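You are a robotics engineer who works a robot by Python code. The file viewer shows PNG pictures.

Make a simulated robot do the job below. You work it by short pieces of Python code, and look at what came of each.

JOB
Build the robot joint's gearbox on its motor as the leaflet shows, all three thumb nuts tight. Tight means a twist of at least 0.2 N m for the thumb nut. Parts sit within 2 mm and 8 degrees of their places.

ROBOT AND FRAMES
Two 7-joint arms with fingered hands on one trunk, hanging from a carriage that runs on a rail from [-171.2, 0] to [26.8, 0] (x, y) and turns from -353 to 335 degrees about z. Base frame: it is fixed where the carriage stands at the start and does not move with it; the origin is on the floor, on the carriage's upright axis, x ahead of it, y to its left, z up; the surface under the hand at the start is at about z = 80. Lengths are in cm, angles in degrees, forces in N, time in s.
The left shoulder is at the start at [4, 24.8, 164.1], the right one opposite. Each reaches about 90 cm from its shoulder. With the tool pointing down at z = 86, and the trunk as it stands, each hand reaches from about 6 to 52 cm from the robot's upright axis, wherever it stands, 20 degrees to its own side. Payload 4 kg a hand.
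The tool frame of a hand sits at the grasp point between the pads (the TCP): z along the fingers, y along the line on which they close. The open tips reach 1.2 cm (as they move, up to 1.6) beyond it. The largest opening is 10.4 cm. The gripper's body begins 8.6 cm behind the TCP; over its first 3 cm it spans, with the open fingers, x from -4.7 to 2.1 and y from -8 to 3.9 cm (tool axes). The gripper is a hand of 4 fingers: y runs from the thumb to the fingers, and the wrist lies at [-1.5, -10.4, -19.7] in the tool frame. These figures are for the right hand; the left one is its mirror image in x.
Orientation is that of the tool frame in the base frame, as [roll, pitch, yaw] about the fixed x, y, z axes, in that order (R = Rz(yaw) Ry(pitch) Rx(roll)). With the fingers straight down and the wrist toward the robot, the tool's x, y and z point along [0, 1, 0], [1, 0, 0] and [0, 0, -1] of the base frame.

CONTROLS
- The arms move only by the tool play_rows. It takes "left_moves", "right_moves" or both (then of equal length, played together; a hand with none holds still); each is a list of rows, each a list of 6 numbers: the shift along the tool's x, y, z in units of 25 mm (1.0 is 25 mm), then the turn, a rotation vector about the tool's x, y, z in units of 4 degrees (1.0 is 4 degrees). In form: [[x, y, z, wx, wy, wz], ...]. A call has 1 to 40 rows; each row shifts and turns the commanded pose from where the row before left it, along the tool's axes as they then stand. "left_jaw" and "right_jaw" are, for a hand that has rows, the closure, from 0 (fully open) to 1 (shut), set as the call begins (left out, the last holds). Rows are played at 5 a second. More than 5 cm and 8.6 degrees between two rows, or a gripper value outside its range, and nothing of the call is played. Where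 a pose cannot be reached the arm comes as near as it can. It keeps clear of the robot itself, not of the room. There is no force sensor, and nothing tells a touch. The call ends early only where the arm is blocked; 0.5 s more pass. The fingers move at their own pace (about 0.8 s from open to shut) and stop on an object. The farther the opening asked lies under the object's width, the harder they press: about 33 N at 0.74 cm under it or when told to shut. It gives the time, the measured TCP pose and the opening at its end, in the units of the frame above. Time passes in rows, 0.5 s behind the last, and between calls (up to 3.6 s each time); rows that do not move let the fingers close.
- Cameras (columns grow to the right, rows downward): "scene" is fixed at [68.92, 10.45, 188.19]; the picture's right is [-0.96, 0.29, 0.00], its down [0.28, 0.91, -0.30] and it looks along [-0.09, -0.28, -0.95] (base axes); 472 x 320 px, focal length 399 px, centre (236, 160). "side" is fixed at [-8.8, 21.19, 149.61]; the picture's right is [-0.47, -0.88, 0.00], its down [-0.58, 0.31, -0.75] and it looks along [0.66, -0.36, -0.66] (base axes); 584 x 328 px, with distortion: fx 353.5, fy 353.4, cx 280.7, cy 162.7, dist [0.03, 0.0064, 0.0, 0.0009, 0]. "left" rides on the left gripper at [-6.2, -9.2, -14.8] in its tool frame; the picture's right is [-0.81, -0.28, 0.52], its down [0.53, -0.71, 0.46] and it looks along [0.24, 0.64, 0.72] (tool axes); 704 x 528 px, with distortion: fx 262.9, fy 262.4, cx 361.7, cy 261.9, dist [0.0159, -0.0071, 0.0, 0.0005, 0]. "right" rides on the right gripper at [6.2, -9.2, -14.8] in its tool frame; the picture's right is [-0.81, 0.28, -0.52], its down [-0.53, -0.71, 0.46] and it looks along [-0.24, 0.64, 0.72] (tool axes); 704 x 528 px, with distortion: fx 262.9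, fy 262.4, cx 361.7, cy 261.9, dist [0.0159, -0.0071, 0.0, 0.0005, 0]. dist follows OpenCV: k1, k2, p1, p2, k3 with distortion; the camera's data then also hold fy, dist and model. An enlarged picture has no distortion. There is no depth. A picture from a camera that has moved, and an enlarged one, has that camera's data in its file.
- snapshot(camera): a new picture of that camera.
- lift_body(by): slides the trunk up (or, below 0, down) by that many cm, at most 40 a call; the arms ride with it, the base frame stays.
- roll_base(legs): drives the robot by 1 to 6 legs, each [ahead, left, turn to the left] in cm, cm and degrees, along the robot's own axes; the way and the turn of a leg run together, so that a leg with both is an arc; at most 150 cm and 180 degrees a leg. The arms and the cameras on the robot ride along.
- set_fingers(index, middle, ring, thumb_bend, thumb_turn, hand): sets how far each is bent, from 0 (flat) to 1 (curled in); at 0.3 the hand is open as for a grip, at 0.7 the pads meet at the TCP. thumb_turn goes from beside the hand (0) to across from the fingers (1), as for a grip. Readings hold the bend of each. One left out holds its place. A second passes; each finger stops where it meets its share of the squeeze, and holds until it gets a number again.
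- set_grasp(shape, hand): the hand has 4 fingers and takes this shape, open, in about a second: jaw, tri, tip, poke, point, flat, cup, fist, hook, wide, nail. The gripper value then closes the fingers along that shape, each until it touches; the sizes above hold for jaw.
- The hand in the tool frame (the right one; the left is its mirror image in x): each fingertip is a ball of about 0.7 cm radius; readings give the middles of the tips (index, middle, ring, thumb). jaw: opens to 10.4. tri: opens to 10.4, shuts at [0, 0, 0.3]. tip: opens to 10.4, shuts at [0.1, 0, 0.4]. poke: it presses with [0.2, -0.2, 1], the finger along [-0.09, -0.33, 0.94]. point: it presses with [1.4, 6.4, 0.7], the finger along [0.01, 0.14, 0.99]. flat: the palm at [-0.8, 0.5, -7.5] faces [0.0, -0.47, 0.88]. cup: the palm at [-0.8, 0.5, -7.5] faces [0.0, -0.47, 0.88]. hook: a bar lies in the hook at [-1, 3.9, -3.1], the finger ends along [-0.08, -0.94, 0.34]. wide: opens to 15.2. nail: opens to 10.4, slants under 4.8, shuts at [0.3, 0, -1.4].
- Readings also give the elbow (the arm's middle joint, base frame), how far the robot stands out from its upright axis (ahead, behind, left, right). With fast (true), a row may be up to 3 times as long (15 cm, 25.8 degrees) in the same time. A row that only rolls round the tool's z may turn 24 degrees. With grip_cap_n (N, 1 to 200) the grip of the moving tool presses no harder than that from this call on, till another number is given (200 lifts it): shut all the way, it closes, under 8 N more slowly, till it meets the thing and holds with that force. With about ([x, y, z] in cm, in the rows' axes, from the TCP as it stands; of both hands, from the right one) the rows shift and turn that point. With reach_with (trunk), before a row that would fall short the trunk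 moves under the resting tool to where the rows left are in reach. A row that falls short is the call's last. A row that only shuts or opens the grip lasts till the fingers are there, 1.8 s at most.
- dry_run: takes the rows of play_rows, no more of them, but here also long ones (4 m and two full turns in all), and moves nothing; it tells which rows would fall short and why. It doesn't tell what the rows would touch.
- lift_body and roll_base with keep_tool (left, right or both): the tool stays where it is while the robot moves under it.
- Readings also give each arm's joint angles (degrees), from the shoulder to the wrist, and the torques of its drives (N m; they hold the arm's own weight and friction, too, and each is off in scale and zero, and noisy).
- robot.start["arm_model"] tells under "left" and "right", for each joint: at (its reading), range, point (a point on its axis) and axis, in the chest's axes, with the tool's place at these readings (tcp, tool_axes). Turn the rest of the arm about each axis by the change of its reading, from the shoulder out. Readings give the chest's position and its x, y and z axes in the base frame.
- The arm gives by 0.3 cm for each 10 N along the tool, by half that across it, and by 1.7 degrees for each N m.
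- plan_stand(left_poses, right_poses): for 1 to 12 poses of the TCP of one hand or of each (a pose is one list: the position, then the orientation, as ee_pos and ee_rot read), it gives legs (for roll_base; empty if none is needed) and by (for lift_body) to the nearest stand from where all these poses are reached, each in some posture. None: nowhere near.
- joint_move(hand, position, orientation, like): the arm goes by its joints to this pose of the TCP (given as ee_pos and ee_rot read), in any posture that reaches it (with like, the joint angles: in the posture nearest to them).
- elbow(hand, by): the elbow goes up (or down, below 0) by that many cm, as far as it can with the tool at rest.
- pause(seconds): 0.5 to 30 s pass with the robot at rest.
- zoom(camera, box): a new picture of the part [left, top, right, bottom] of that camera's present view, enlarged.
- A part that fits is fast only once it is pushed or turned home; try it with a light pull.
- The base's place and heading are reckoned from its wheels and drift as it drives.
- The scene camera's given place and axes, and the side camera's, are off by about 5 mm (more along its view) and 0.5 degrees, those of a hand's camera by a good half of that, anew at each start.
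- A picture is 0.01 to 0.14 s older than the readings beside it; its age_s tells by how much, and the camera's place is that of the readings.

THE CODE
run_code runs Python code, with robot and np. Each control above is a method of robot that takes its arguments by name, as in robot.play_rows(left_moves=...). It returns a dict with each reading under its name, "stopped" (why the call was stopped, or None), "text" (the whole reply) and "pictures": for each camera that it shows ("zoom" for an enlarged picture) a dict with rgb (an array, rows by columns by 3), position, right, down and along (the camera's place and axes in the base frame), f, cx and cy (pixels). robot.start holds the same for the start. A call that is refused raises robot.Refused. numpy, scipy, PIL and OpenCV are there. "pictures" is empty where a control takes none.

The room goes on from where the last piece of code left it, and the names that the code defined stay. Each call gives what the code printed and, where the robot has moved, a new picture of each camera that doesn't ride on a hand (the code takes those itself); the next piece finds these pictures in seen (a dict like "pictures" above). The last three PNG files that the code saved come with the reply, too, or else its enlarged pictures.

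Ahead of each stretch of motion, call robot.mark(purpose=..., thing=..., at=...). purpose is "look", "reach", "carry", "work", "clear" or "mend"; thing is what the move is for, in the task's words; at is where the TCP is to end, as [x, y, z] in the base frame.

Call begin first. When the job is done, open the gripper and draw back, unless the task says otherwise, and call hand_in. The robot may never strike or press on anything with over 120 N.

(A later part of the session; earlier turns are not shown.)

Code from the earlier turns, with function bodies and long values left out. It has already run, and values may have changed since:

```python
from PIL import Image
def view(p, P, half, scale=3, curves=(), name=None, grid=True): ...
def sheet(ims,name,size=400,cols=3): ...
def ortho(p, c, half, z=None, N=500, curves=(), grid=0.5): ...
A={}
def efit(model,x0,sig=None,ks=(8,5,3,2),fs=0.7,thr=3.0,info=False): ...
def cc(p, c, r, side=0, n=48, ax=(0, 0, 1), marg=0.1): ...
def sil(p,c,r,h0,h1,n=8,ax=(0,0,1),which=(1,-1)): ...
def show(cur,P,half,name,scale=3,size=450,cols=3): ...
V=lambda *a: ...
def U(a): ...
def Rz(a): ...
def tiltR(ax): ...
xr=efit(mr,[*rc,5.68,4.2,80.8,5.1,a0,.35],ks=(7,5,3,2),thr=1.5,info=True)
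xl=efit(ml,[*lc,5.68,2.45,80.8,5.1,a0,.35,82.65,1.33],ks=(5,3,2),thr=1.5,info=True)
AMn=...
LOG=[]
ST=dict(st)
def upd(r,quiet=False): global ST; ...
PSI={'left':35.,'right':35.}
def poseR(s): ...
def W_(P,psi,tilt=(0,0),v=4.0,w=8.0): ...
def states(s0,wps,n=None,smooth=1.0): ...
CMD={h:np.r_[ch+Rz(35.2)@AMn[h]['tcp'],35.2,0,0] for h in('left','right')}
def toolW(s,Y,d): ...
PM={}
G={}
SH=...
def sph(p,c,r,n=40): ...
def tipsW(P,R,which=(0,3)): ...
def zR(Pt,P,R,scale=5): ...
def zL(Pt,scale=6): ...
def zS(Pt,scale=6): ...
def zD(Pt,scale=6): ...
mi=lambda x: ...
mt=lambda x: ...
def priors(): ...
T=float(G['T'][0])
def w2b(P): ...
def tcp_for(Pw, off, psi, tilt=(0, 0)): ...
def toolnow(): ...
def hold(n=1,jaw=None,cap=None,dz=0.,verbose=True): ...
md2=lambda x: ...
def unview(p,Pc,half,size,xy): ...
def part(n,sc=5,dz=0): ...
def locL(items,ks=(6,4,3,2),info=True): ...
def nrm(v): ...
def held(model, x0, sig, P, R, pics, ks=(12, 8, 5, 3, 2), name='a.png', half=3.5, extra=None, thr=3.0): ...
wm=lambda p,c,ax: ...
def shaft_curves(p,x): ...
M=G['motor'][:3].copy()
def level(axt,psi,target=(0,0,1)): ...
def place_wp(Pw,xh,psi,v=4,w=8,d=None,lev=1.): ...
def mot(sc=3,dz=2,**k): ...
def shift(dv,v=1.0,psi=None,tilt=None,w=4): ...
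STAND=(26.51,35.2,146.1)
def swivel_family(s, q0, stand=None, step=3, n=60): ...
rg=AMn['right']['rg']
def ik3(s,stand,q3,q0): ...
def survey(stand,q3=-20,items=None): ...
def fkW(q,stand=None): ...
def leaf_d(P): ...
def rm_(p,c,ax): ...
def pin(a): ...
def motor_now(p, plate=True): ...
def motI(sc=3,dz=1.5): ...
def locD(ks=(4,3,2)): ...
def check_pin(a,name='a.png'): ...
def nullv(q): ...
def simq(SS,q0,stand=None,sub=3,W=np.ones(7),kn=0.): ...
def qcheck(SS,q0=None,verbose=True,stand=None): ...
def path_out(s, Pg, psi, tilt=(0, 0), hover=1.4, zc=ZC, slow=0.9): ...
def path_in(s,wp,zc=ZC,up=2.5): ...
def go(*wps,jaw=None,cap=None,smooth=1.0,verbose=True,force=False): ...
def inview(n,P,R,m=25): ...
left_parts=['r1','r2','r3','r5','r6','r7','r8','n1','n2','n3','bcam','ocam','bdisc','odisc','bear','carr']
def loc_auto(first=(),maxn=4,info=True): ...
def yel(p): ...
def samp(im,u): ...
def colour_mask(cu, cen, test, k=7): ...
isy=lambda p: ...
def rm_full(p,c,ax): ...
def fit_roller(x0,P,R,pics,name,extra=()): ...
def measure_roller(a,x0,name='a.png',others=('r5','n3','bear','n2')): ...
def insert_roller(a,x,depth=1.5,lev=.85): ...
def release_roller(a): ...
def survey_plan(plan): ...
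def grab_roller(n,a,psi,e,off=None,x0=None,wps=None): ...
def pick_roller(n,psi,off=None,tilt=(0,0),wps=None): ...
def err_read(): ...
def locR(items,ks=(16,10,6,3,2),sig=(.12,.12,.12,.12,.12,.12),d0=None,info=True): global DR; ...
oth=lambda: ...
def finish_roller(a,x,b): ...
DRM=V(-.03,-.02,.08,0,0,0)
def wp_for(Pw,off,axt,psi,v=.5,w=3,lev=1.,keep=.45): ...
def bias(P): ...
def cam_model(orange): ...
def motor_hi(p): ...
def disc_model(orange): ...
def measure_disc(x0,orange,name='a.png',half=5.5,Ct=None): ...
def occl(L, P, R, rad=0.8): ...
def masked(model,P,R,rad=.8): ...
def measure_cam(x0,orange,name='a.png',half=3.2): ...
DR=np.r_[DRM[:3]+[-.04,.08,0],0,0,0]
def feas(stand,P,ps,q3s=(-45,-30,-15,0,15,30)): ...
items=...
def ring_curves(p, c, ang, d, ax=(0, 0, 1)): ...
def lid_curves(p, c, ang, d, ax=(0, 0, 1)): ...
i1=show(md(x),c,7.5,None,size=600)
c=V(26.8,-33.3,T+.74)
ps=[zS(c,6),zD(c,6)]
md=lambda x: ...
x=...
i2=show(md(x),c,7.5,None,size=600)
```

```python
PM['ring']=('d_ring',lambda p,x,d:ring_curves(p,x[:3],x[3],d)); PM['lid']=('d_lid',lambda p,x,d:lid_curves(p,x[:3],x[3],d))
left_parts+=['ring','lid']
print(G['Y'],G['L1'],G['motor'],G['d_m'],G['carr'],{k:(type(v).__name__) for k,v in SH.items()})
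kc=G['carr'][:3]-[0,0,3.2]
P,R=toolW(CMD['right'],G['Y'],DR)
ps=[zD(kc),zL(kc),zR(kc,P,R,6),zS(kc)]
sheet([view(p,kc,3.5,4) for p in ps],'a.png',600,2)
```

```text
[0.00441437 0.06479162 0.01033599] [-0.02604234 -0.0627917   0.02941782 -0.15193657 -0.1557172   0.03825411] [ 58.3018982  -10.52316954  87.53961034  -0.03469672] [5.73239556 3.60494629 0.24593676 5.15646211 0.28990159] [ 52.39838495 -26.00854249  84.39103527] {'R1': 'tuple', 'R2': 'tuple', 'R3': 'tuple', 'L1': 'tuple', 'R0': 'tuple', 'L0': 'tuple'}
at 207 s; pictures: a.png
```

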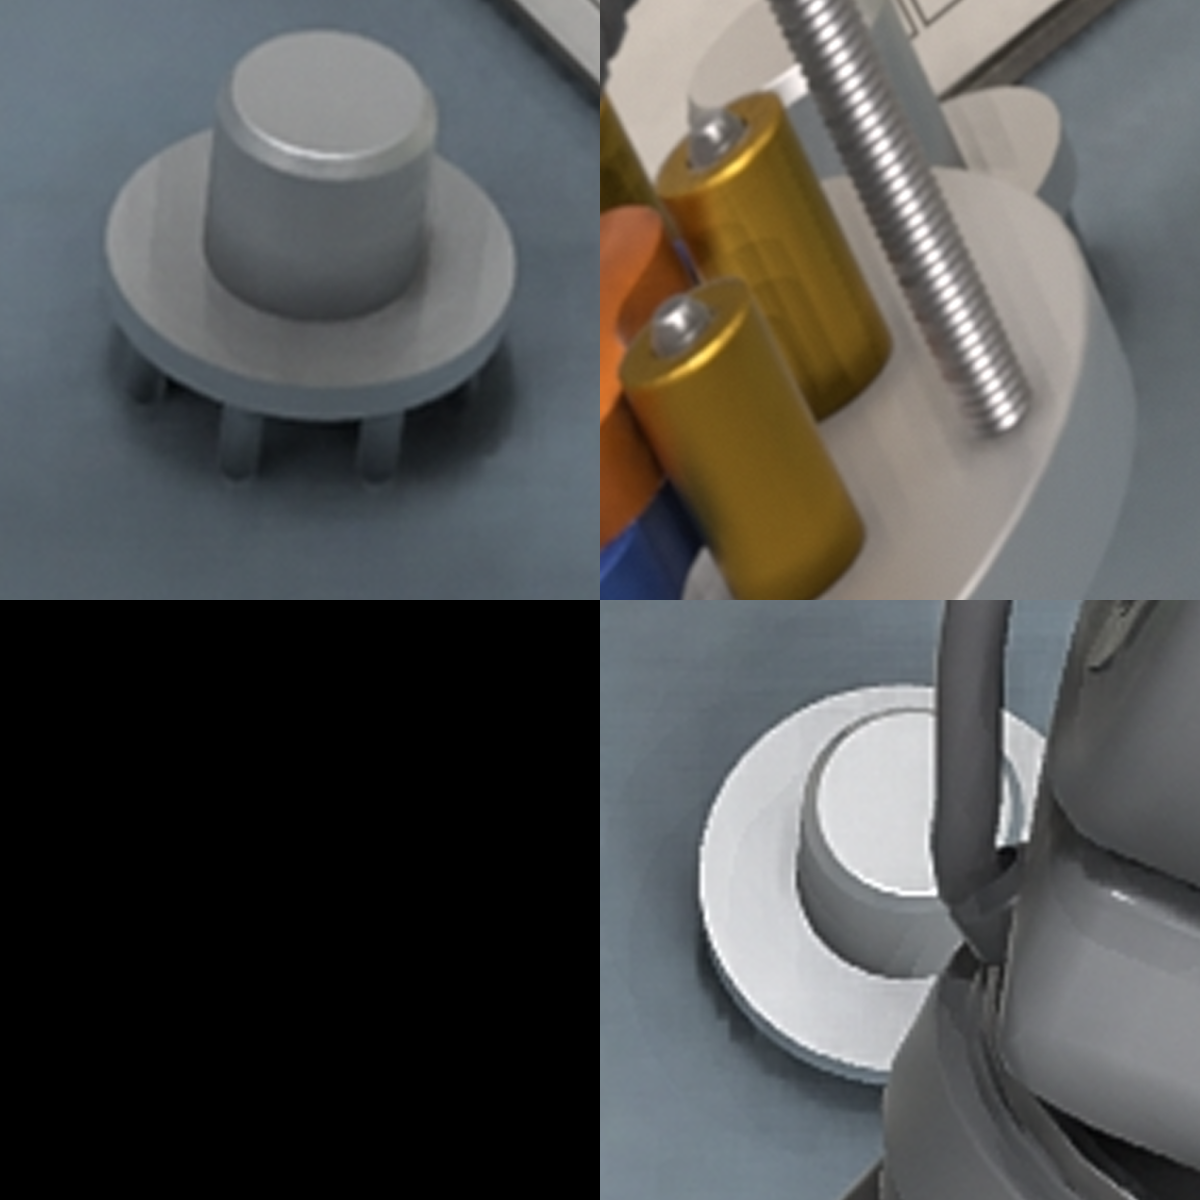

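```python
dk=G['d_k']
def carr_full(p,c,ax,ang,e=None,pinsonly=False):
    # c: middle of the hub's top; e: flange thickness, pin circle, pin radius, pin length
    e=G['e_k'] if e is None else e; a=nrm(np.array(ax,float)); Rt=tiltR(a); f=c-a*dk[3]; u=f-a*e[0]; o=np.array(p['position'])
    L=[cc(p,c,dk[0],0,48,a),cc(p,f,dk[1],0,64,a),cc(p,f,dk[2],1,48,a),sil(p,f,dk[2],.3,2,8,a),cc(p,u,dk[1],1,64,a,marg=.2)]
    # hide flange points behind the hub
    v=o-f; v-=a*(v@a); v=nrm(v); w=np.cross(a,v); q=L[1][1]-f
    L[1]=(p,L[1][1],L[1][2],~((q@v<0)&(np.abs(q@w)<dk[2]+.25)))
    if pinsonly: L=[]
    for k in range(7):
        b=u+e[1]*Rt@U(ang+k*360/7); s=sil(p,b,e[2],-e[3]+.3,-.1,10,a)
        d=o-s[1]; t=((u-s[1])@a)/(d@a); hit=s[1]+t[:,None]*d
        L.append((p,s[1],s[2],(np.linalg.norm(hit-u,axis=1)>dk[1]+.08)))
    return L
G['e_k']=V(.5,1.85,.21,1.5)
p=zD(kc); c=G['carr'][:3]
md=lambda x:carr_full(p,c,(0,0,1),x[0],V(x[1],x[2],x[3],1.5))
x=efit(md,[123.8,.5,1.85,.21],[3,.1,.03,.03],ks=(8,5,3,2),thr=1.,info=True); print(x, c[2]-dk[3]-x[1]-T)
ims=show(md(x),kc+[0,0,.8],3.2,'a.png',size=800)
```

```text
n 189 of 194 med 0.14 inl 0.98 sd [0.363 0.015 0.016 0.01 ]
[124.45433056   0.49622617   1.84600892   0.23146647] 1.4911335858209753
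at 207 s; pictures: a.png
```

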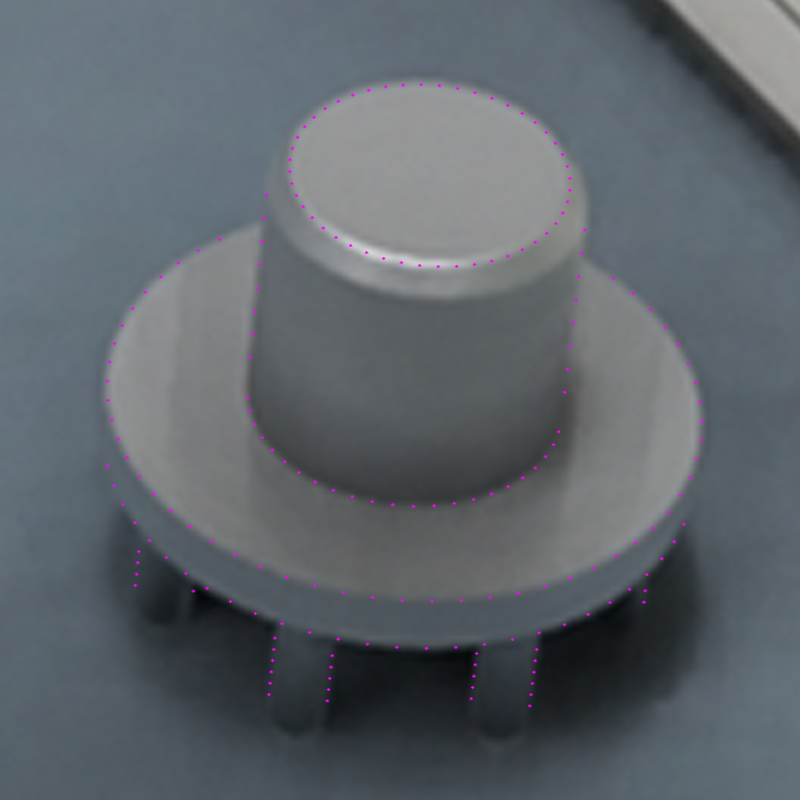

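```python
G['e_k']=V(x[1],x[2],x[3],1.49); G['carr_ang']=x[0]
s=CMD['right'].copy(); s1=np.r_[s[:2],95.0,s[3],0,0]
Q,e=simq(np.array([s,s1]),ST['right_joint angles'],kn=.01); q=Q[-1]; print(np.round(q))
NEW=(13.,7.,146.1)
sts=[(26.51,h,146.1) for h in np.linspace(35.2,NEW[1],8)]+[(x_,NEW[1],146.1) for x_ in np.linspace(26.51,NEW[0],8)]
for st in sts:
    Q,e=simq(np.array([s1,s1]),q,stand=st,kn=.01); q=Q[-1]; print(np.round(st,1),np.round(q).astype(int),np.round(fkW(q,st)[2][3]))
qn=q.copy()
# left arm reach
for st in (sts[0],sts[7],sts[-1]):
    sh=V(st[0],0,st[2])+Rz(st[1])@V(4,24.8,0); wr=CMD['left'][:3]+poseR(CMD['left'])@V(1.5,-10.4,-19.7); print(np.round(sh),np.round(wr),np.linalg.norm(sh-wr))
print(ST['left_joint angles'],ST['left_elbow'],ST['stands out'])
```

```text
[-62.  21.   0. 134.  -3. -35.  20.]
[ 26.5  35.2 146.1] [-62  21   0 134  -3 -35  20] [ 30. -42. 129.]
[ 26.5  31.2 146.1] [-58  24  -3 134  -1 -37  19] [ 29. -42. 128.]
[ 26.5  27.1 146.1] [-53  27  -6 133   0 -40  17] [ 29. -43. 126.]
[ 26.5  23.1 146.1] [-48  29  -9 132   2 -42  15] [ 28. -43. 125.]
[ 26.5  19.1 146.1] [-43  30 -13 130   4 -45  14] [ 27. -43. 123.]
[ 26.5  15.1 146.1] [-38  31 -17 129   6 -47  11] [ 27. -42. 122.]
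[ 26.5  11.  146.1] [-32  32 -21 127   8 -48   9] [ 26. -42. 121.]
[ 26.5   7.  146.1] [-27  31 -25 126   9 -50   7] [ 25. -41. 120.]
[ 26.5   7.  146.1] [-27  32 -25 126   9 -50   7] [ 25. -41. 120.]
[ 24.6   7.  146.1] [-24  32 -25 124  12 -51   6] [ 25. -41. 119.]
[ 22.7   7.  146.1] [-20  32 -25 122  14 -52   6] [ 24. -41. 119.]
[ 20.7   7.  146.1] [-17  31 -25 119  16 -52   5] [ 24. -41. 118.]
[ 18.8   7.  146.1] [-13  31 -26 117  18 -53   4] [ 24. -40. 118.]
[ 16.9   7.  146.1] [-10  31 -26 114  20 -53   3] [ 24. -40. 118.]
[ 14.9   7.  146.1] [ -7  31 -27 112  22 -53   2] [ 23. -39. 117.]
[ 13.    7.  146.1] [ -3  30 -27 109  24 -53   1] [ 23. -39. 117.]
[ 15.  23. 146.] [ 65.  34. 111.] 62.13359365173838
[ 27.  25. 146.] [ 65.  34. 111.] 52.46369340864164
[ 14.  25. 146.] [ 65.  34. 111.] 62.948638648509274
[47.4, 11.7, -77.9, 57.8, 92.7, -63.6, -88.3] [33.2, 39.58, 124.84] [57.8, 28.0, 36.2, 40.6]
at 207 s; pictures: none, as the robot has not moved
```

```python
robot.mark(purpose='reach',thing='carrier',at=[52.4,-26.0,84.0])
go(W_(s1[:3],s1[3],(0,0),v=2.5))
r=upd(robot.set_grasp(shape='tri',hand='right'))
r=upd(robot.roll_base(legs=[[0,0,-28.2]],keep_tool='left')); print(r['text'][:1500])
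```

```text
t 208.6 cmd [ 58.14 -10.08  95.    38.21   0.     0.  ] err [-0.15  0.06  0.09  0.19 -0.14  0.02] w 2.87 tips [0.17, 2.16, -1.29] [0.18, -2.3, -1.48] q [-62.4, 20.4, 0.0, 134.4, -2.4, -35.1, 19.6] elb [29.66, -41.94, 129.11] chest z 146.1
clock: 213.9
left_ee_pos: [64.83, 23.95, 91.37]
left_ee_rot: [-180.0, -0.2, 4.5]
left_gripper_width: 10.36
left_shape: jaw
left_bend: [0.3, 0.3, 0.3, 0.3, 0.97]
left_fingertips: [[-0.53, 5.7, 0.3], [1.05, 5.85, 0.35], [2.81, 5.94, 0.01], [-0.11, -5.92, 0.22]]
left_joint angles: [33.4, 50.2, -69.8, 89.1, 94.1, -47.6, -74.8]
left_joint torques: [11.82, 5.75, 7.42, 4.88, 0.48, 0.24, 0.06]
left_elbow: [38.33, 49.74, 127.65]
right_ee_pos: [49.48, -23.66, 95.1]
right_ee_rot: [-179.9, 0.0, 100.1]
right_gripper_width: 10.15
right_shape: tri
right_bend: [0.31, 0.3, 0.95, 0.3, 0.97]
right_fingertips: [[0.84, 5.91, 0.27], [-0.9, 5.93, 0.42], [-2.51, -0.68, -5.65], [-0.02, -5.98, 0.2]]
right_joint angles: [-62.4, 20.4, 0.0, 134.3, -2.4, -35.0, 19.6]
right_joint torques: [-5.34, 0.95, 0.99, 7.06, -0.17, 0.61, -0.06]
right_elbow: [9.52, -38.41, 129.39]
trunk travel left (down, up): [-58.3, 18.0]
robot x, y, heading: [26.17, 0.37, 7.0]
stands out: [48.2, 29.1, 55.7, 42.9]
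chest position: [26.49, 0.07, 146.12]
chest axes: [[0.993, 0.1185, -0.0001], [-0.1185, 0.993, 0.0001], [0.0001, -0.0001, 1.0]]
at 214 s; pictures: scene, side
```

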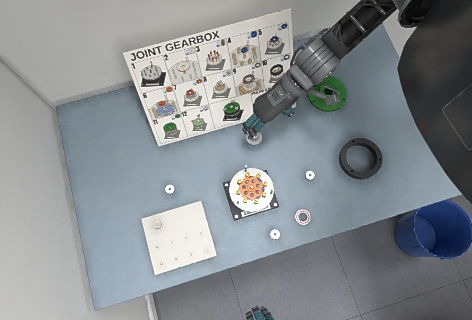

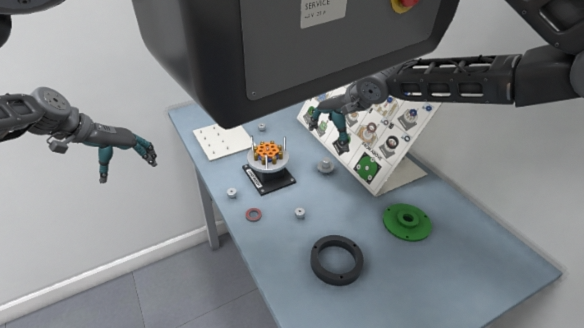

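```python
hd=lambda st:np.degrees(np.arctan2(st['chest axes'][0][1],st['chest axes'][0][0]))
old=LOG[-2]; dh=hd(ST)-hd(old); print(hd(old),hd(ST),old['chest position'],ST['chest position'],old['left_ee_pos'],old['left_ee_rot'])
s=CMD['right'].copy(); c0=np.array(old['chest position']); c1=np.array(ST['chest position'])
CMD['right']=np.r_[(c1+Rz(dh)@(s[:3]-c0))[:2],s[2],s[3]+dh,0,0]; PSI['right']=CMD['right'][3]
STAND=(c1[0],hd(ST),146.1)
print(CMD['right'],np.round(err_read(),2))
P,R=locR([part('carr',5,-2),motI(3,1),part('n1'),part('n3')],ks=(24,16,10,6,3,2),sig=(.3,.3,.2,.3,.3,.4))
i1=show(locR.last,M,9,None,size=500)
locL([motI(6,2)]+[part(n,6) for n in oth()],ks=(20,12,6,4,3,2))
c=M+[0.22,0.04,1.95]
ps=[zS(c,6),zD(c,6),zL(c,6),zR(c,P,R,6)]
md=lambda x:sum([disc_model(True)(p,x[:3],V(0,0,1),x[3]) for p in ps],[])
x=efit(md,np.r_[c,181],[.1,.1,.2,3],ks=(8,5,3,2),info=True); print(np.round(x-np.r_[M,0],3)); G['odisc_set']=x
ims=show(md(x),c,4.5,None,size=600); sheet(ims,'a.png',600,2)
Image.fromarray(ortho(ps[0],M+[0,0,1.95],3.5,N=800)).save('b.png')
```

```text
35.18400052135773 6.805229272258129 [26.5, 0.07, 146.1] [26.49, 0.07, 146.12] [64.78, 24.01, 91.39] [179.6, -0.1, 5.1]
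[ 49.50913186 -23.89647427  95.           9.83151202   0.           0.        ] [-0.03  0.24  0.1  -0.02  0.1   0.27]
  n 612 of 681 med 0.37 inl 0.89 sd [0.005 0.007 0.008 0.022 0.023 0.018]
DR [-0.029  0.133  0.149  0.002  0.135  0.219] from readings [-0.07  0.22  0.15 -0.02  0.1   0.27]
  n 665 of 766 med 0.36 inl 0.84 sd [0.017 0.008 0.02  0.03  0.02  0.027]
L1 [-0.032 -0.13  -0.074  0.052 -0.218 -0.366]
  n 1120 of 1136 med 0.25 inl 0.97 sd [0.002 0.002 0.002 0.051]
[  0.226   0.04    1.948 181.572]
at 214 s; pictures: a.png, b.png
```

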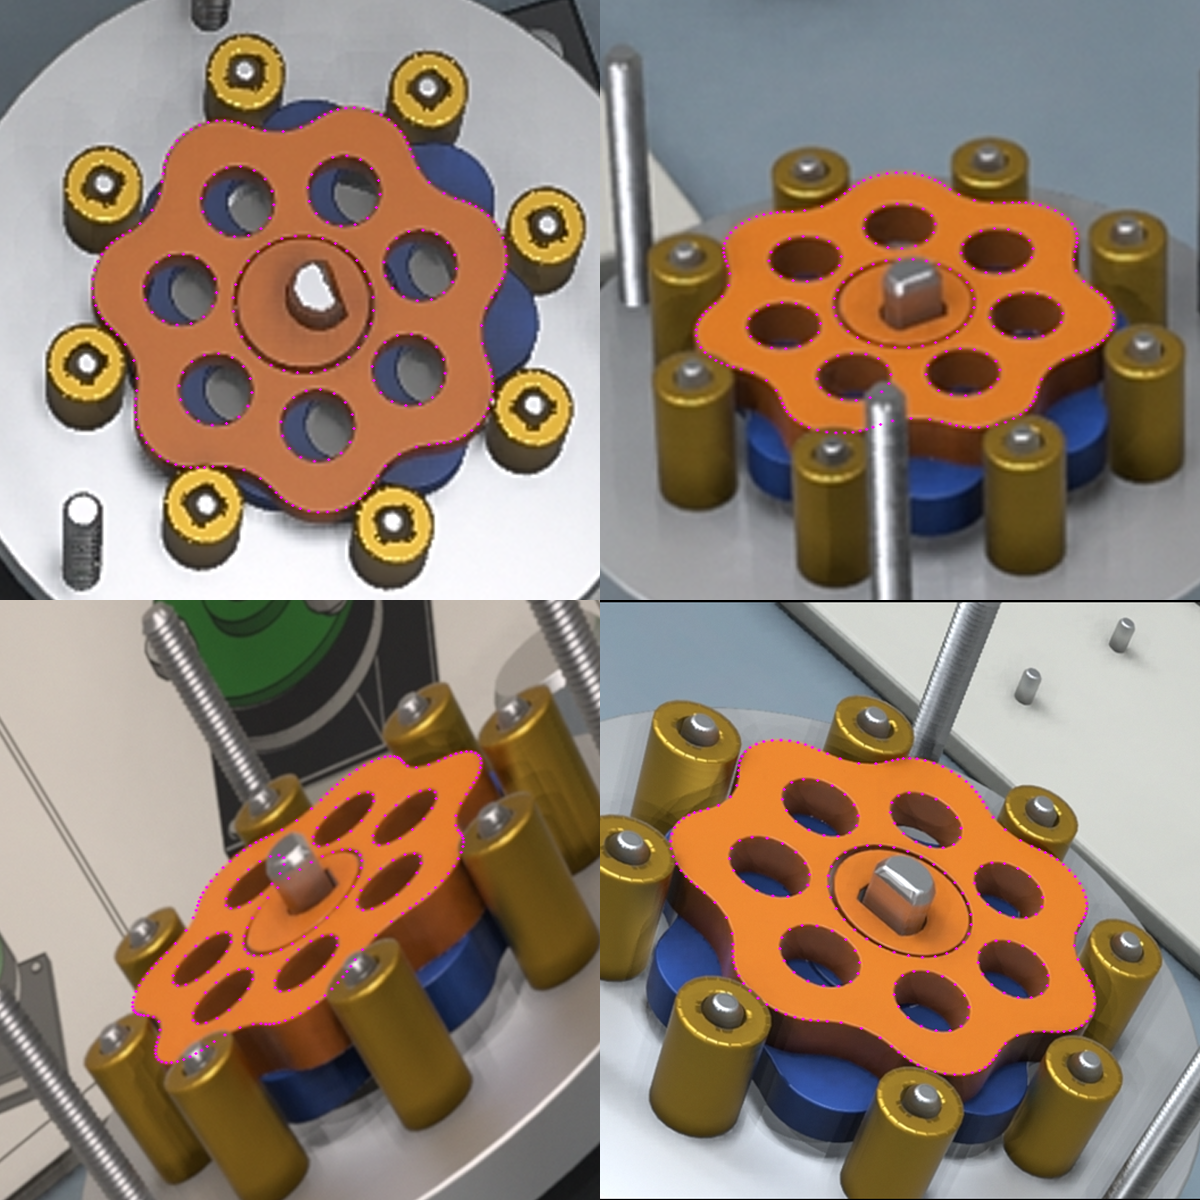

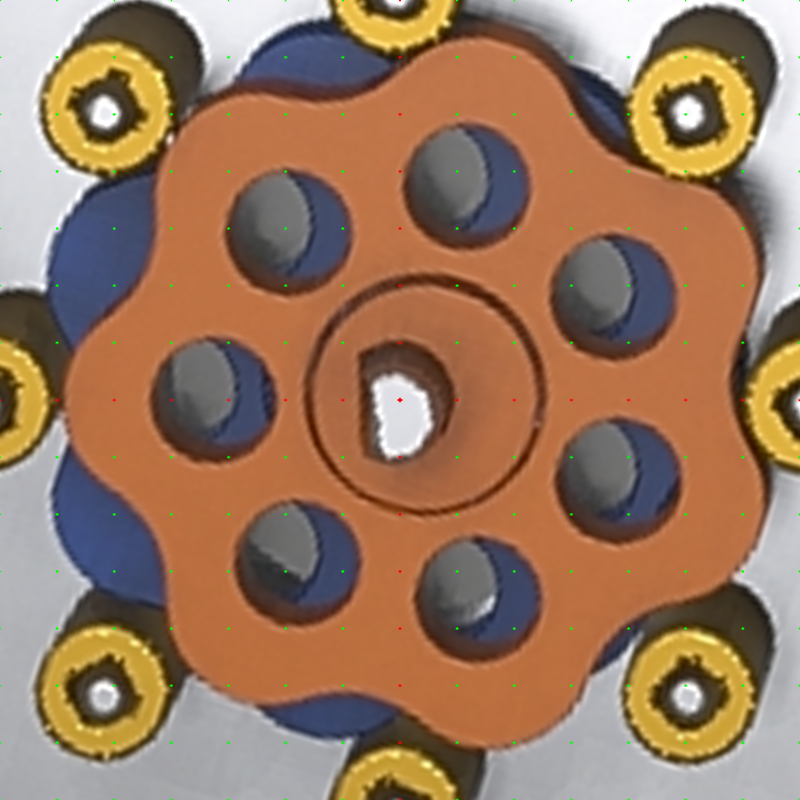

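```python
p=ps[0]
def bl(x):
    L=[]; c=M+[x[0],x[1],1.18]; oc_=G['odisc_set']
    for cu in disc_model(False)(p,c,V(0,0,1),x[2])[2:]:
        o=np.array(p['position']); t=(oc_[2]-cu[1][:,2])/(o[2]-cu[1][:,2]); h=cu[1]+t[:,None]*(o-cu[1])
        hs=np.array([oc_[:3]+1.845*U(oc_[3]+k*360/7) for k in range(7)])
        m=(np.linalg.norm(h[:,None]-hs[None],axis=2).min(1)<.46)&(np.linalg.norm((cu[1][:,None]-hs[None])[:,:,:2],axis=2).min(1)<.46)
        L.append((p,cu[1],cu[2],m))
    return L
xb=efit(bl,[-.25,0,180],[.1,.1,3],ks=(5,3,2),info=True); print(xb); G['bdisc_set']=xb
kc=G['carr'][:3]
Pg=tcp_for(kc,(0,.08,-.5),10.)
robot.mark(purpose='reach',thing='carrier',at=[float(v) for v in np.round(Pg,1)])
go(W_(Pg+[0,0,5],10,v=2.8),W_(Pg+[0,0,2.4],10,v=2),jaw=0.62)
P,R=loc_auto(['carr'],maxn=2)
print('hub top in tool',R.T@(kc-P),ST['right_fingertips'])
ps=[zR(kc,P,R,4),zD(kc)]; tp=tipsW(P,R,(0,1,3))
ims=show(sum([carr_full(z,kc,(0,0,1),G['carr_ang'])+[sph(z,t,.7) for t in tp] for z in ps],[]),kc,4.5,'a.png',size=650,cols=2)
```

```text
n 28 of 28 med 0.17 inl 0.93 sd [0.01  0.024 0.411]
[ -0.24358089   0.00119873 181.32416114]
t 215.6 cmd [ 52.31 -26.09  86.29  10.     0.     0.  ] err [ 0.07  0.23  0.12  0.1  -0.02  0.1 ] w 3.92 tips [0.83, 2.52, 0.46] [-0.03, -2.65, 0.31] q [-50.3, 22.0, -2.5, 115.5, 0.7, -27.5, 18.9] elb [13.47, -38.48, 124.61] chest z 146.12
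  n 146 of 165 med 0.27 inl 0.95 sd [0.01  0.008 0.023 0.048 0.031 0.026]
DR [-0.019  0.111  0.127 -0.107  0.204 -0.003] from readings [ 0.03  0.21  0.17 -0.02  0.1   0.1 ]
hub top in tool [-0.1102082   0.08742227  2.02632964] [[0.83, 2.52, 0.46], [-0.93, 2.64, 0.49], [-2.51, -0.68, -5.65], [-0.03, -2.65, 0.31]]
at 216 s; pictures: scene, side, a.png
```

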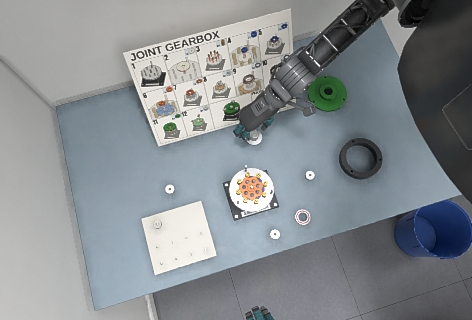

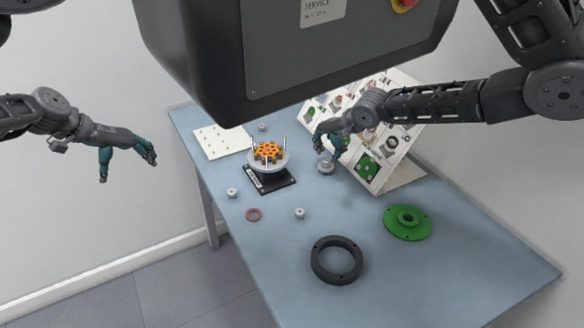

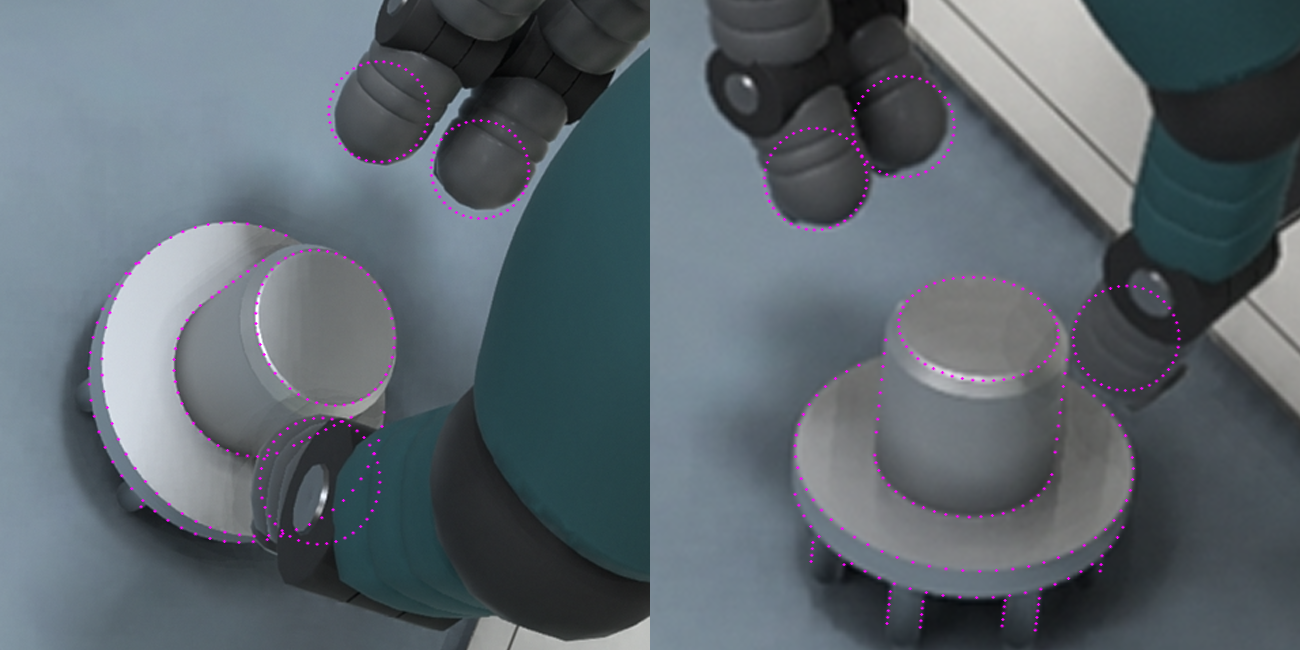

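```python
e=R@(R.T@(kc-P)-V(-.03,.05,0)); e[2]=0
go(shift(e*.7+[0,0,-2.55],v=.9),smooth=.6)
P,R=loc_auto(['carr'],maxn=2); x0=np.r_[R.T@(kc-P),0,0,G['carr_ang']]; print(x0)
hold(1,jaw=1.0,cap=6); print(ST['right_fingertips'])
robot.mark(purpose='carry',thing='carrier',at=[58.3,-10.5,91.8])
go(shift([0,0,2.5],v=1.),smooth=.6)
left_parts.remove('carr')
def occl3(L,P,R,rad=.85,which=(0,1,3)):
    out=[]; tp=np.array(ST['right_fingertips']); caps=[]
    for i in which:
        sg=-1 if i==3 else 1
        for t in np.linspace(0,4,9): caps.append(P+R@(tp[i]+t*V(0,sg*.35,-.94)))
    caps=np.array(caps)
    for c_ in L:
        p=c_[0]; o=np.array(p['position']); d=c_[1]-o; D=np.linalg.norm(d,axis=1); d=d/D[:,None]
        al=(caps-o)@d.T; pe=np.sqrt(np.maximum(((caps-o)**2).sum(1)[:,None]-al**2,0))
        out.append((p,c_[1],c_[2],c_[3]&~((pe<rad)&(al<D[None,:]+.2)).any(0)))
    return out
P,R=loc_auto([],maxn=4) if False else locR([motI(3,1),part('n3'),part('n2')]); cw=P+R@x0[:3]
km=lambda p,c,ax,ang:occl3(carr_full(p,c,ax,ang),P,R)
xh,c,ax=held(km,x0,[.2,.2,.2,.08,.08,4],P,R,[zR(cw-[0,0,2],P,R,4),zD(cw-[0,0,2])],ks=(16,10,6,4,3,2),half=5,thr=2.)
```

```text
t 216.9 cmd [ 52.34 -26.14  83.74  10.     0.     0.  ] err [ 0.09  0.04  0.05  0.1  -0.02  0.1 ] w 4.07 tips [0.78, 2.67, 0.38] [0.0, -2.85, 0.34] q [-47.7, 21.1, -3.7, 110.1, 0.2, -24.6, 18.6] elb [14.42, -38.1, 123.48] chest z 146.12
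  n 153 of 165 med 0.38 inl 0.93 sd [0.01  0.005 0.019 0.04  0.027 0.025]
DR [ 0.006  0.114  0.117 -0.039  0.145 -0.027] from readings [ 0.05  0.02  0.1  -0.02  0.1   0.1 ]
[ -0.05314064   0.03268794  -0.53292383   0.           0.         124.45433056]
t 218.4 cmd [ 52.34 -26.14  83.74  10.     0.     0.  ] err [ 0.08  0.04  0.09  0.1  -0.02  0.1 ] w 2.0 tips [0.78, 1.47, 0.36] [0.02, -2.15, 0.29] q [-47.8, 21.1, -3.7, 110.2, 0.2, -24.6, 18.6] elb [14.76, -38.22, 123.76] chest z 146.12
[[0.78, 1.47, 0.36], [-0.86, 1.39, 0.4], [-2.51, -0.77, -5.47], [0.02, -2.15, 0.29]]
t 219.6 cmd [ 52.34 -26.14  86.24  10.     0.     0.  ] err [ 0.06  0.27 -0.    0.1  -0.04  0.2 ] w 1.77 tips [0.89, 1.41, 0.41] [0.12, -1.77, 0.3] q [-50.3, 21.9, -2.5, 115.3, 0.8, -27.3, 18.8] elb [13.76, -38.41, 124.64] chest z 146.12
  n 446 of 581 med 0.57 inl 0.79 sd [0.007 0.005 0.008 0.016 0.027 0.019]
DR [-0.06   0.137  0.048 -0.088  0.269  0.025] from readings [ 0.02  0.25  0.05 -0.03  0.2   0.1 ]
  n 286 of 291 med 0.34 inl 0.95 sd [0.008 0.01  0.015 0.003 0.003 0.367]
in tool [  0.016  -0.068  -0.466  -0.018   0.015 124.099] world [ 52.223 -25.935  86.755] tilt [ 1.32 -0.77]
at 220 s; pictures: scene, side, a.png
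```

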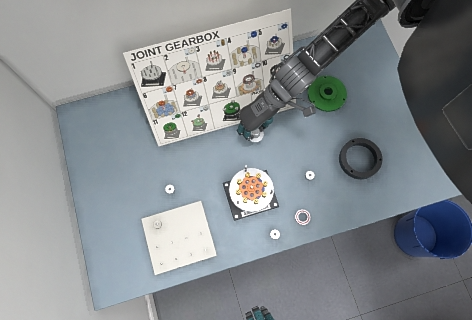

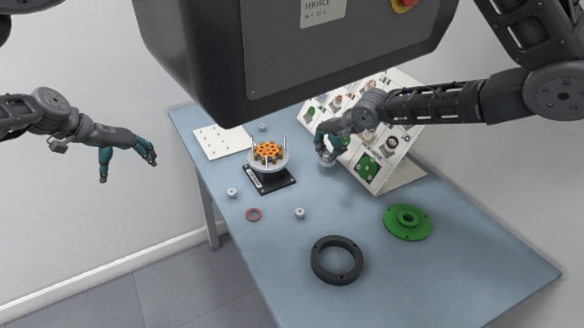

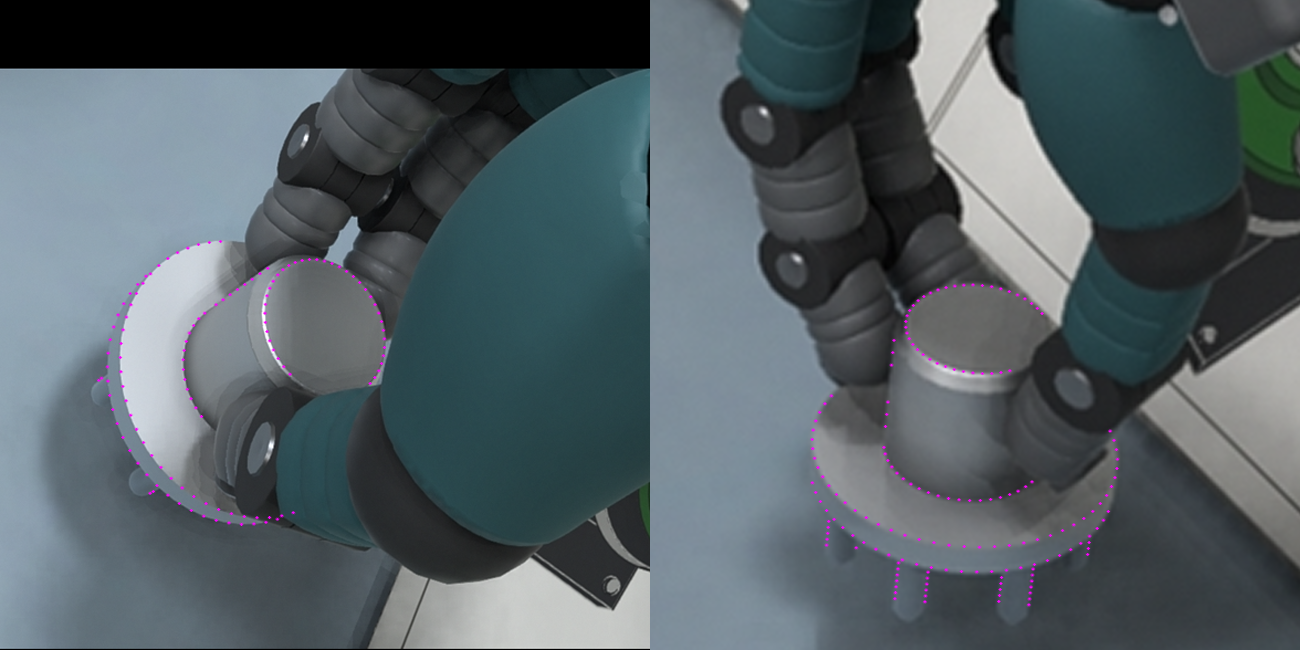

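```python
HK=dk[3]+G['e_k'][0]+G['e_k'][3]; angK=181.45-360/7
Ck=M+V(-.008,.02,0)
psi_p=CMD['right'][3]+angK-xh[5]
DR=np.r_[DRM[:3]+[0,.1,0],0,0,0]
wp=wp_for(Ck+[0,0,2.5+HK],xh[:3],V(xh[3],xh[4],-1),psi_p,v=1.2,w=4,keep=1.)
L=path_in(CMD['right'],wp,zc=97.4,up=3.0); qcheck(states(CMD['right'],L))
go(*L)
def measure_carr(x0,name='a.png',half=4.5):
    locL([motI(6,2)]+[part(n,6) for n in oth()],info=False)
    P,R=locR([motI(2.5,1)]+[part(n) for n in oth()]); c_=P+R@x0[:3]-[0,0,2.5]
    ps=[zR(c_,P,R,4),zL(c_),zD(c_)]
    km=lambda p,c,ax,ang:occl3(carr_full(p,c,ax,ang,pinsonly=False)[(4 if p is ps[2] else 0):],P,R)
    x,c,ax=held(km,x0,[.15,.15,.15,.06,.06,3],P,R,ps,ks=(12,8,5,3,2),half=half,name=None,thr=2.)
    show(sum([km(p,c,ax,x[5]) for p in ps],[]),c-ax*2.8,half,name,size=650)
    b=c-ax*HK-Ck; print('pin tips centre from target',np.round(b,3),'angle off',round(x[5]-angK,2)); return x,b,P,R
x0=xh.copy(); x0[5]=angK
xh,b,P,R=measure_carr(x0)
```

```text
ok  end [-35  13 -20 124 -14 -51  19] j1min -53 j2 12 23 j4 115 133 |j5| 13 j6 -54 -27 |j7| 19 elbow y -39 step 5 rows 13
t 222.5 cmd [ 58.4  -10.65  93.85  15.92  -0.75  -1.13] err [-0.1   0.2   0.13  0.19 -0.06 -0.04] w 1.8 tips [0.78, 1.54, 0.39] [-0.02, -1.91, 0.35] q [-35.6, 12.0, -19.4, 124.4, -13.6, -50.9, 17.5] elb [17.96, -31.81, 118.39] chest z 146.08
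  n 611 of 764 med 0.41 inl 0.89 sd [0.01  0.006 0.012 0.039 0.047 0.024]
DR [-0.132  0.184  0.235  0.028  0.105  0.212] from readings [-0.14  0.18  0.18 -0.06 -0.03  0.19]
  n 393 of 403 med 0.31 inl 0.89 sd [0.005 0.004 0.003 0.002 0.001 0.164]
in tool [  0.027  -0.105  -0.503   0.001   0.005 131.297] world [ 58.15  -10.398  94.588] tilt [-0.75  0.84]
pin tips centre from target [-0.086  0.041  2.692] angle off 1.28
at 223 s; pictures: scene, side, a.png
```

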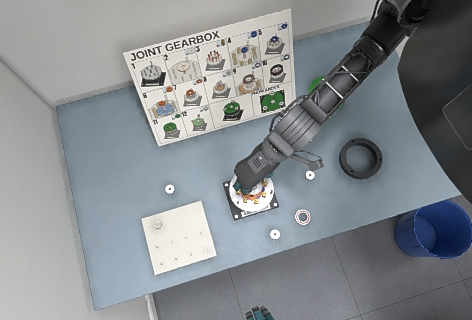

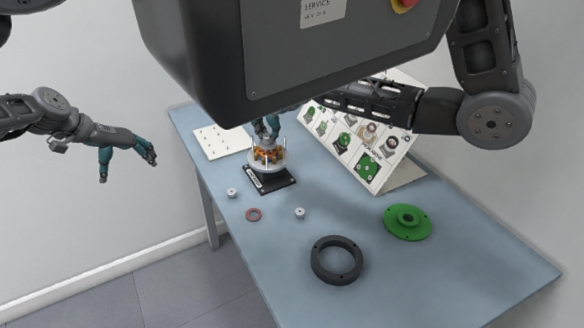

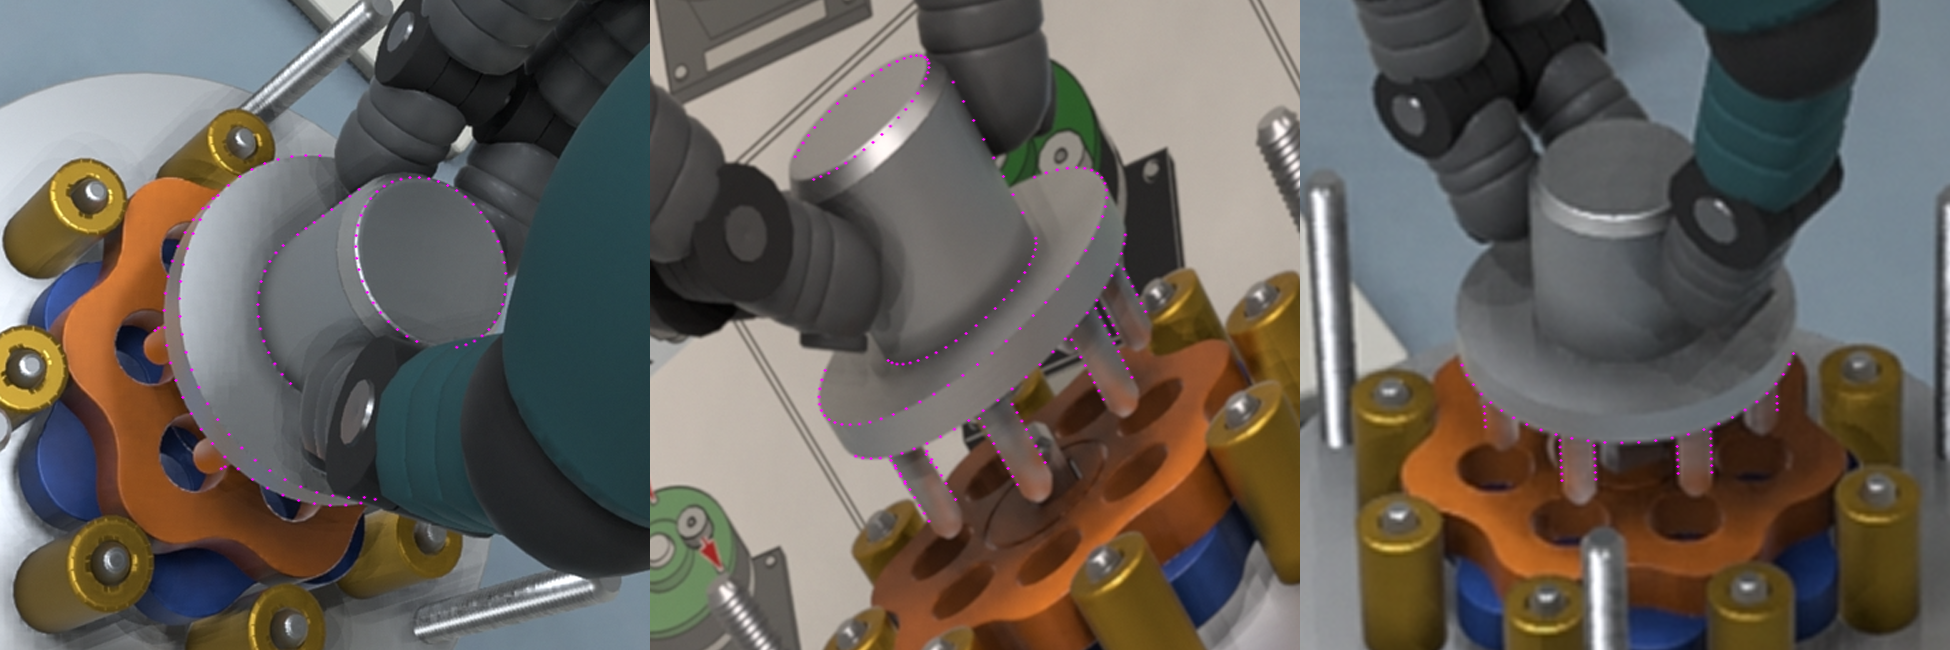

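```python
wp=wp_for(Ck+[0.02,0,1.45+HK],xh[:3],V(xh[3],xh[4],-1),CMD['right'][3]-1.2,v=.35,w=3,lev=.8,keep=.75)
print(wp[0]-CMD['right'])
go((wp[0]+[0,0,.7,0,0,0],.3,2),wp,smooth=.5)
x0=xh.copy(); x0[5]=angK
xh,b,P,R=measure_carr(x0)
```

```text
[ 0.13287646 -0.05085085 -1.20377263 -1.2         0.67367601  0.61806628]
t 223.8 cmd [ 58.53 -10.7   92.65  14.72  -0.08  -0.52] err [-0.09  0.23  0.1   0.38  0.01 -0.02] w 1.8 tips [0.78, 1.54, 0.39] [-0.02, -1.91, 0.35] q [-34.8, 12.0, -19.4, 121.9, -13.5, -49.4, 19.2] elb [18.45, -31.87, 118.16] chest z 146.08
  n 593 of 763 med 0.36 inl 0.87 sd [0.008 0.005 0.011 0.037 0.043 0.023]
DR [-0.022  0.19   0.098 -0.029 -0.058  0.388] from readings [-0.13  0.21  0.15  0.01 -0.02  0.38]
  n 395 of 403 med 0.3 inl 0.89 sd [0.005 0.003 0.003 0.002 0.002 0.18 ]
in tool [  0.036  -0.12   -0.529   0.002   0.005 130.293] world [ 58.379 -10.441  93.275] tilt [-0.35  0.26]
pin tips centre from target [0.112 0.043 1.378] angle off 0.27
at 224 s; pictures: scene, side, a.png
```

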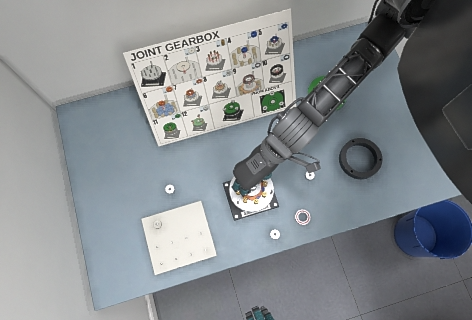

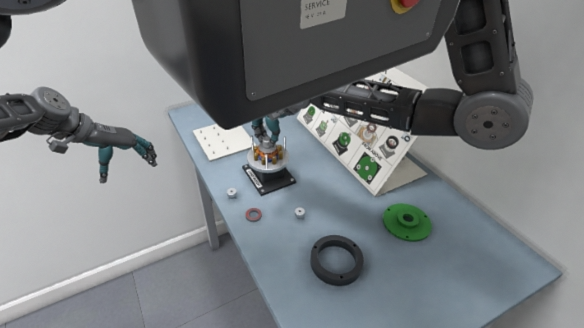

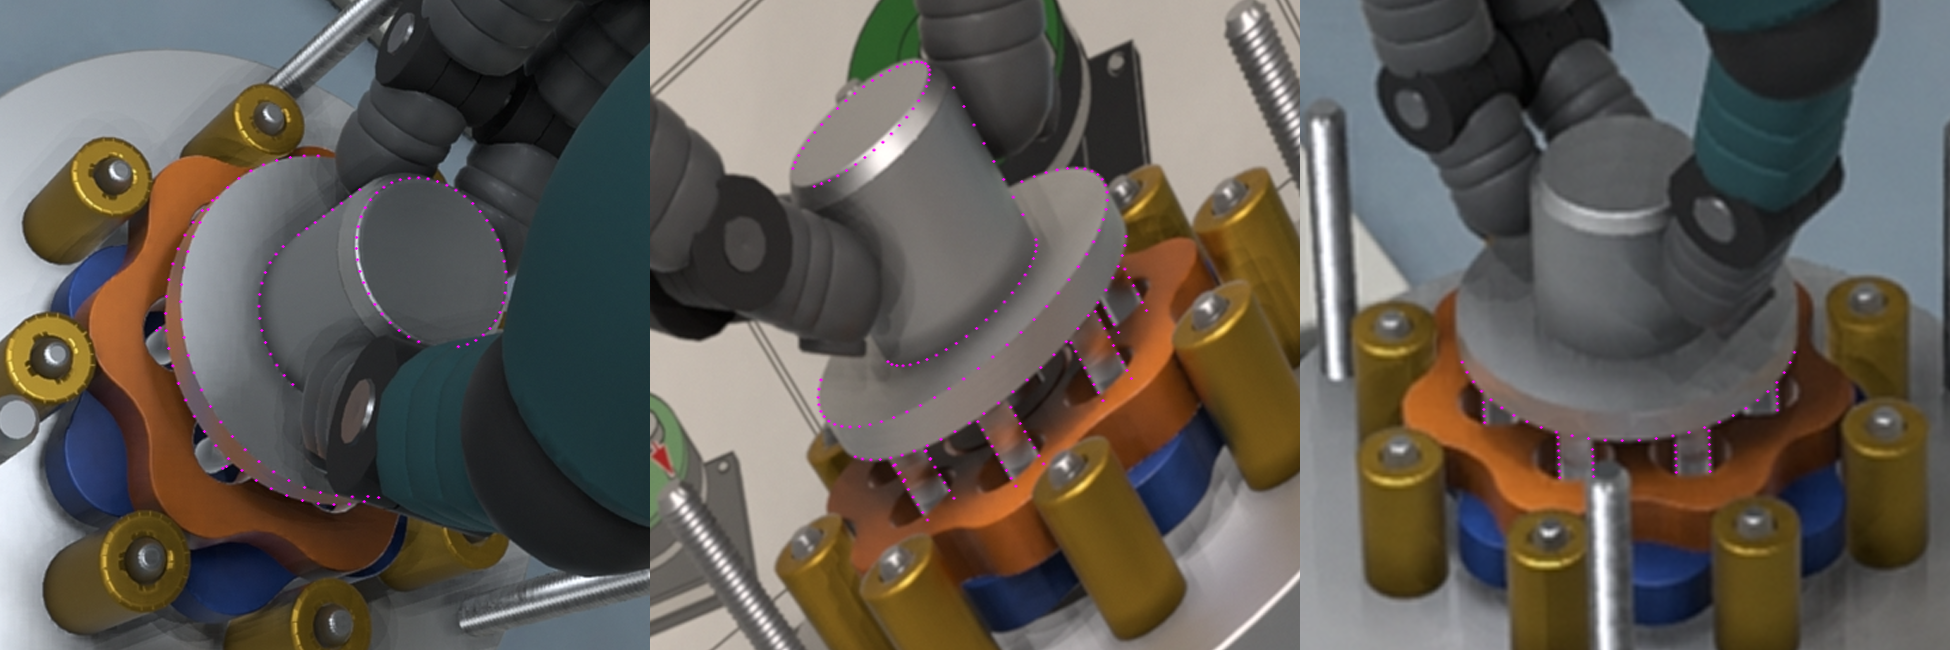

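```python
go(shift([-.085,-.05,-.1],v=.12),shift([-.085,-.05,-.88],v=.25,psi=CMD['right'][3]-.2),smooth=.4)
xh,b,P,R=measure_carr(xh)
```

```text
t 225.5 cmd [ 58.44 -10.75  91.77  14.52  -0.08  -0.52] err [-0.01  0.25  0.15  0.18 -0.04  0.17] w 1.7 tips [0.86, 1.13, 0.27] [0.01, -1.46, 0.17] q [-34.7, 11.8, -19.1, 120.7, -13.6, -48.5, 19.6] elb [18.43, -31.86, 118.13] chest z 146.09
  n 428 of 763 med 0.63 inl 0.74 sd [0.008 0.005 0.012 0.043 0.05  0.03 ]
DR [0.029 0.059 0.28  0.401 0.83  0.067] from readings [-0.05  0.23  0.2  -0.04  0.18  0.18]
  n 318 of 377 med 0.5 inl 0.85 sd [0.005 0.004 0.004 0.002 0.002 0.281]
in tool [  0.182  -0.123  -0.347   0.006  -0.004 130.405] world [ 58.313 -10.483  92.398] tilt [-0.02 -0.04]
pin tips centre from target [0.021 0.023 0.501] angle off 0.38
at 225 s; pictures: scene, side, a.png
```

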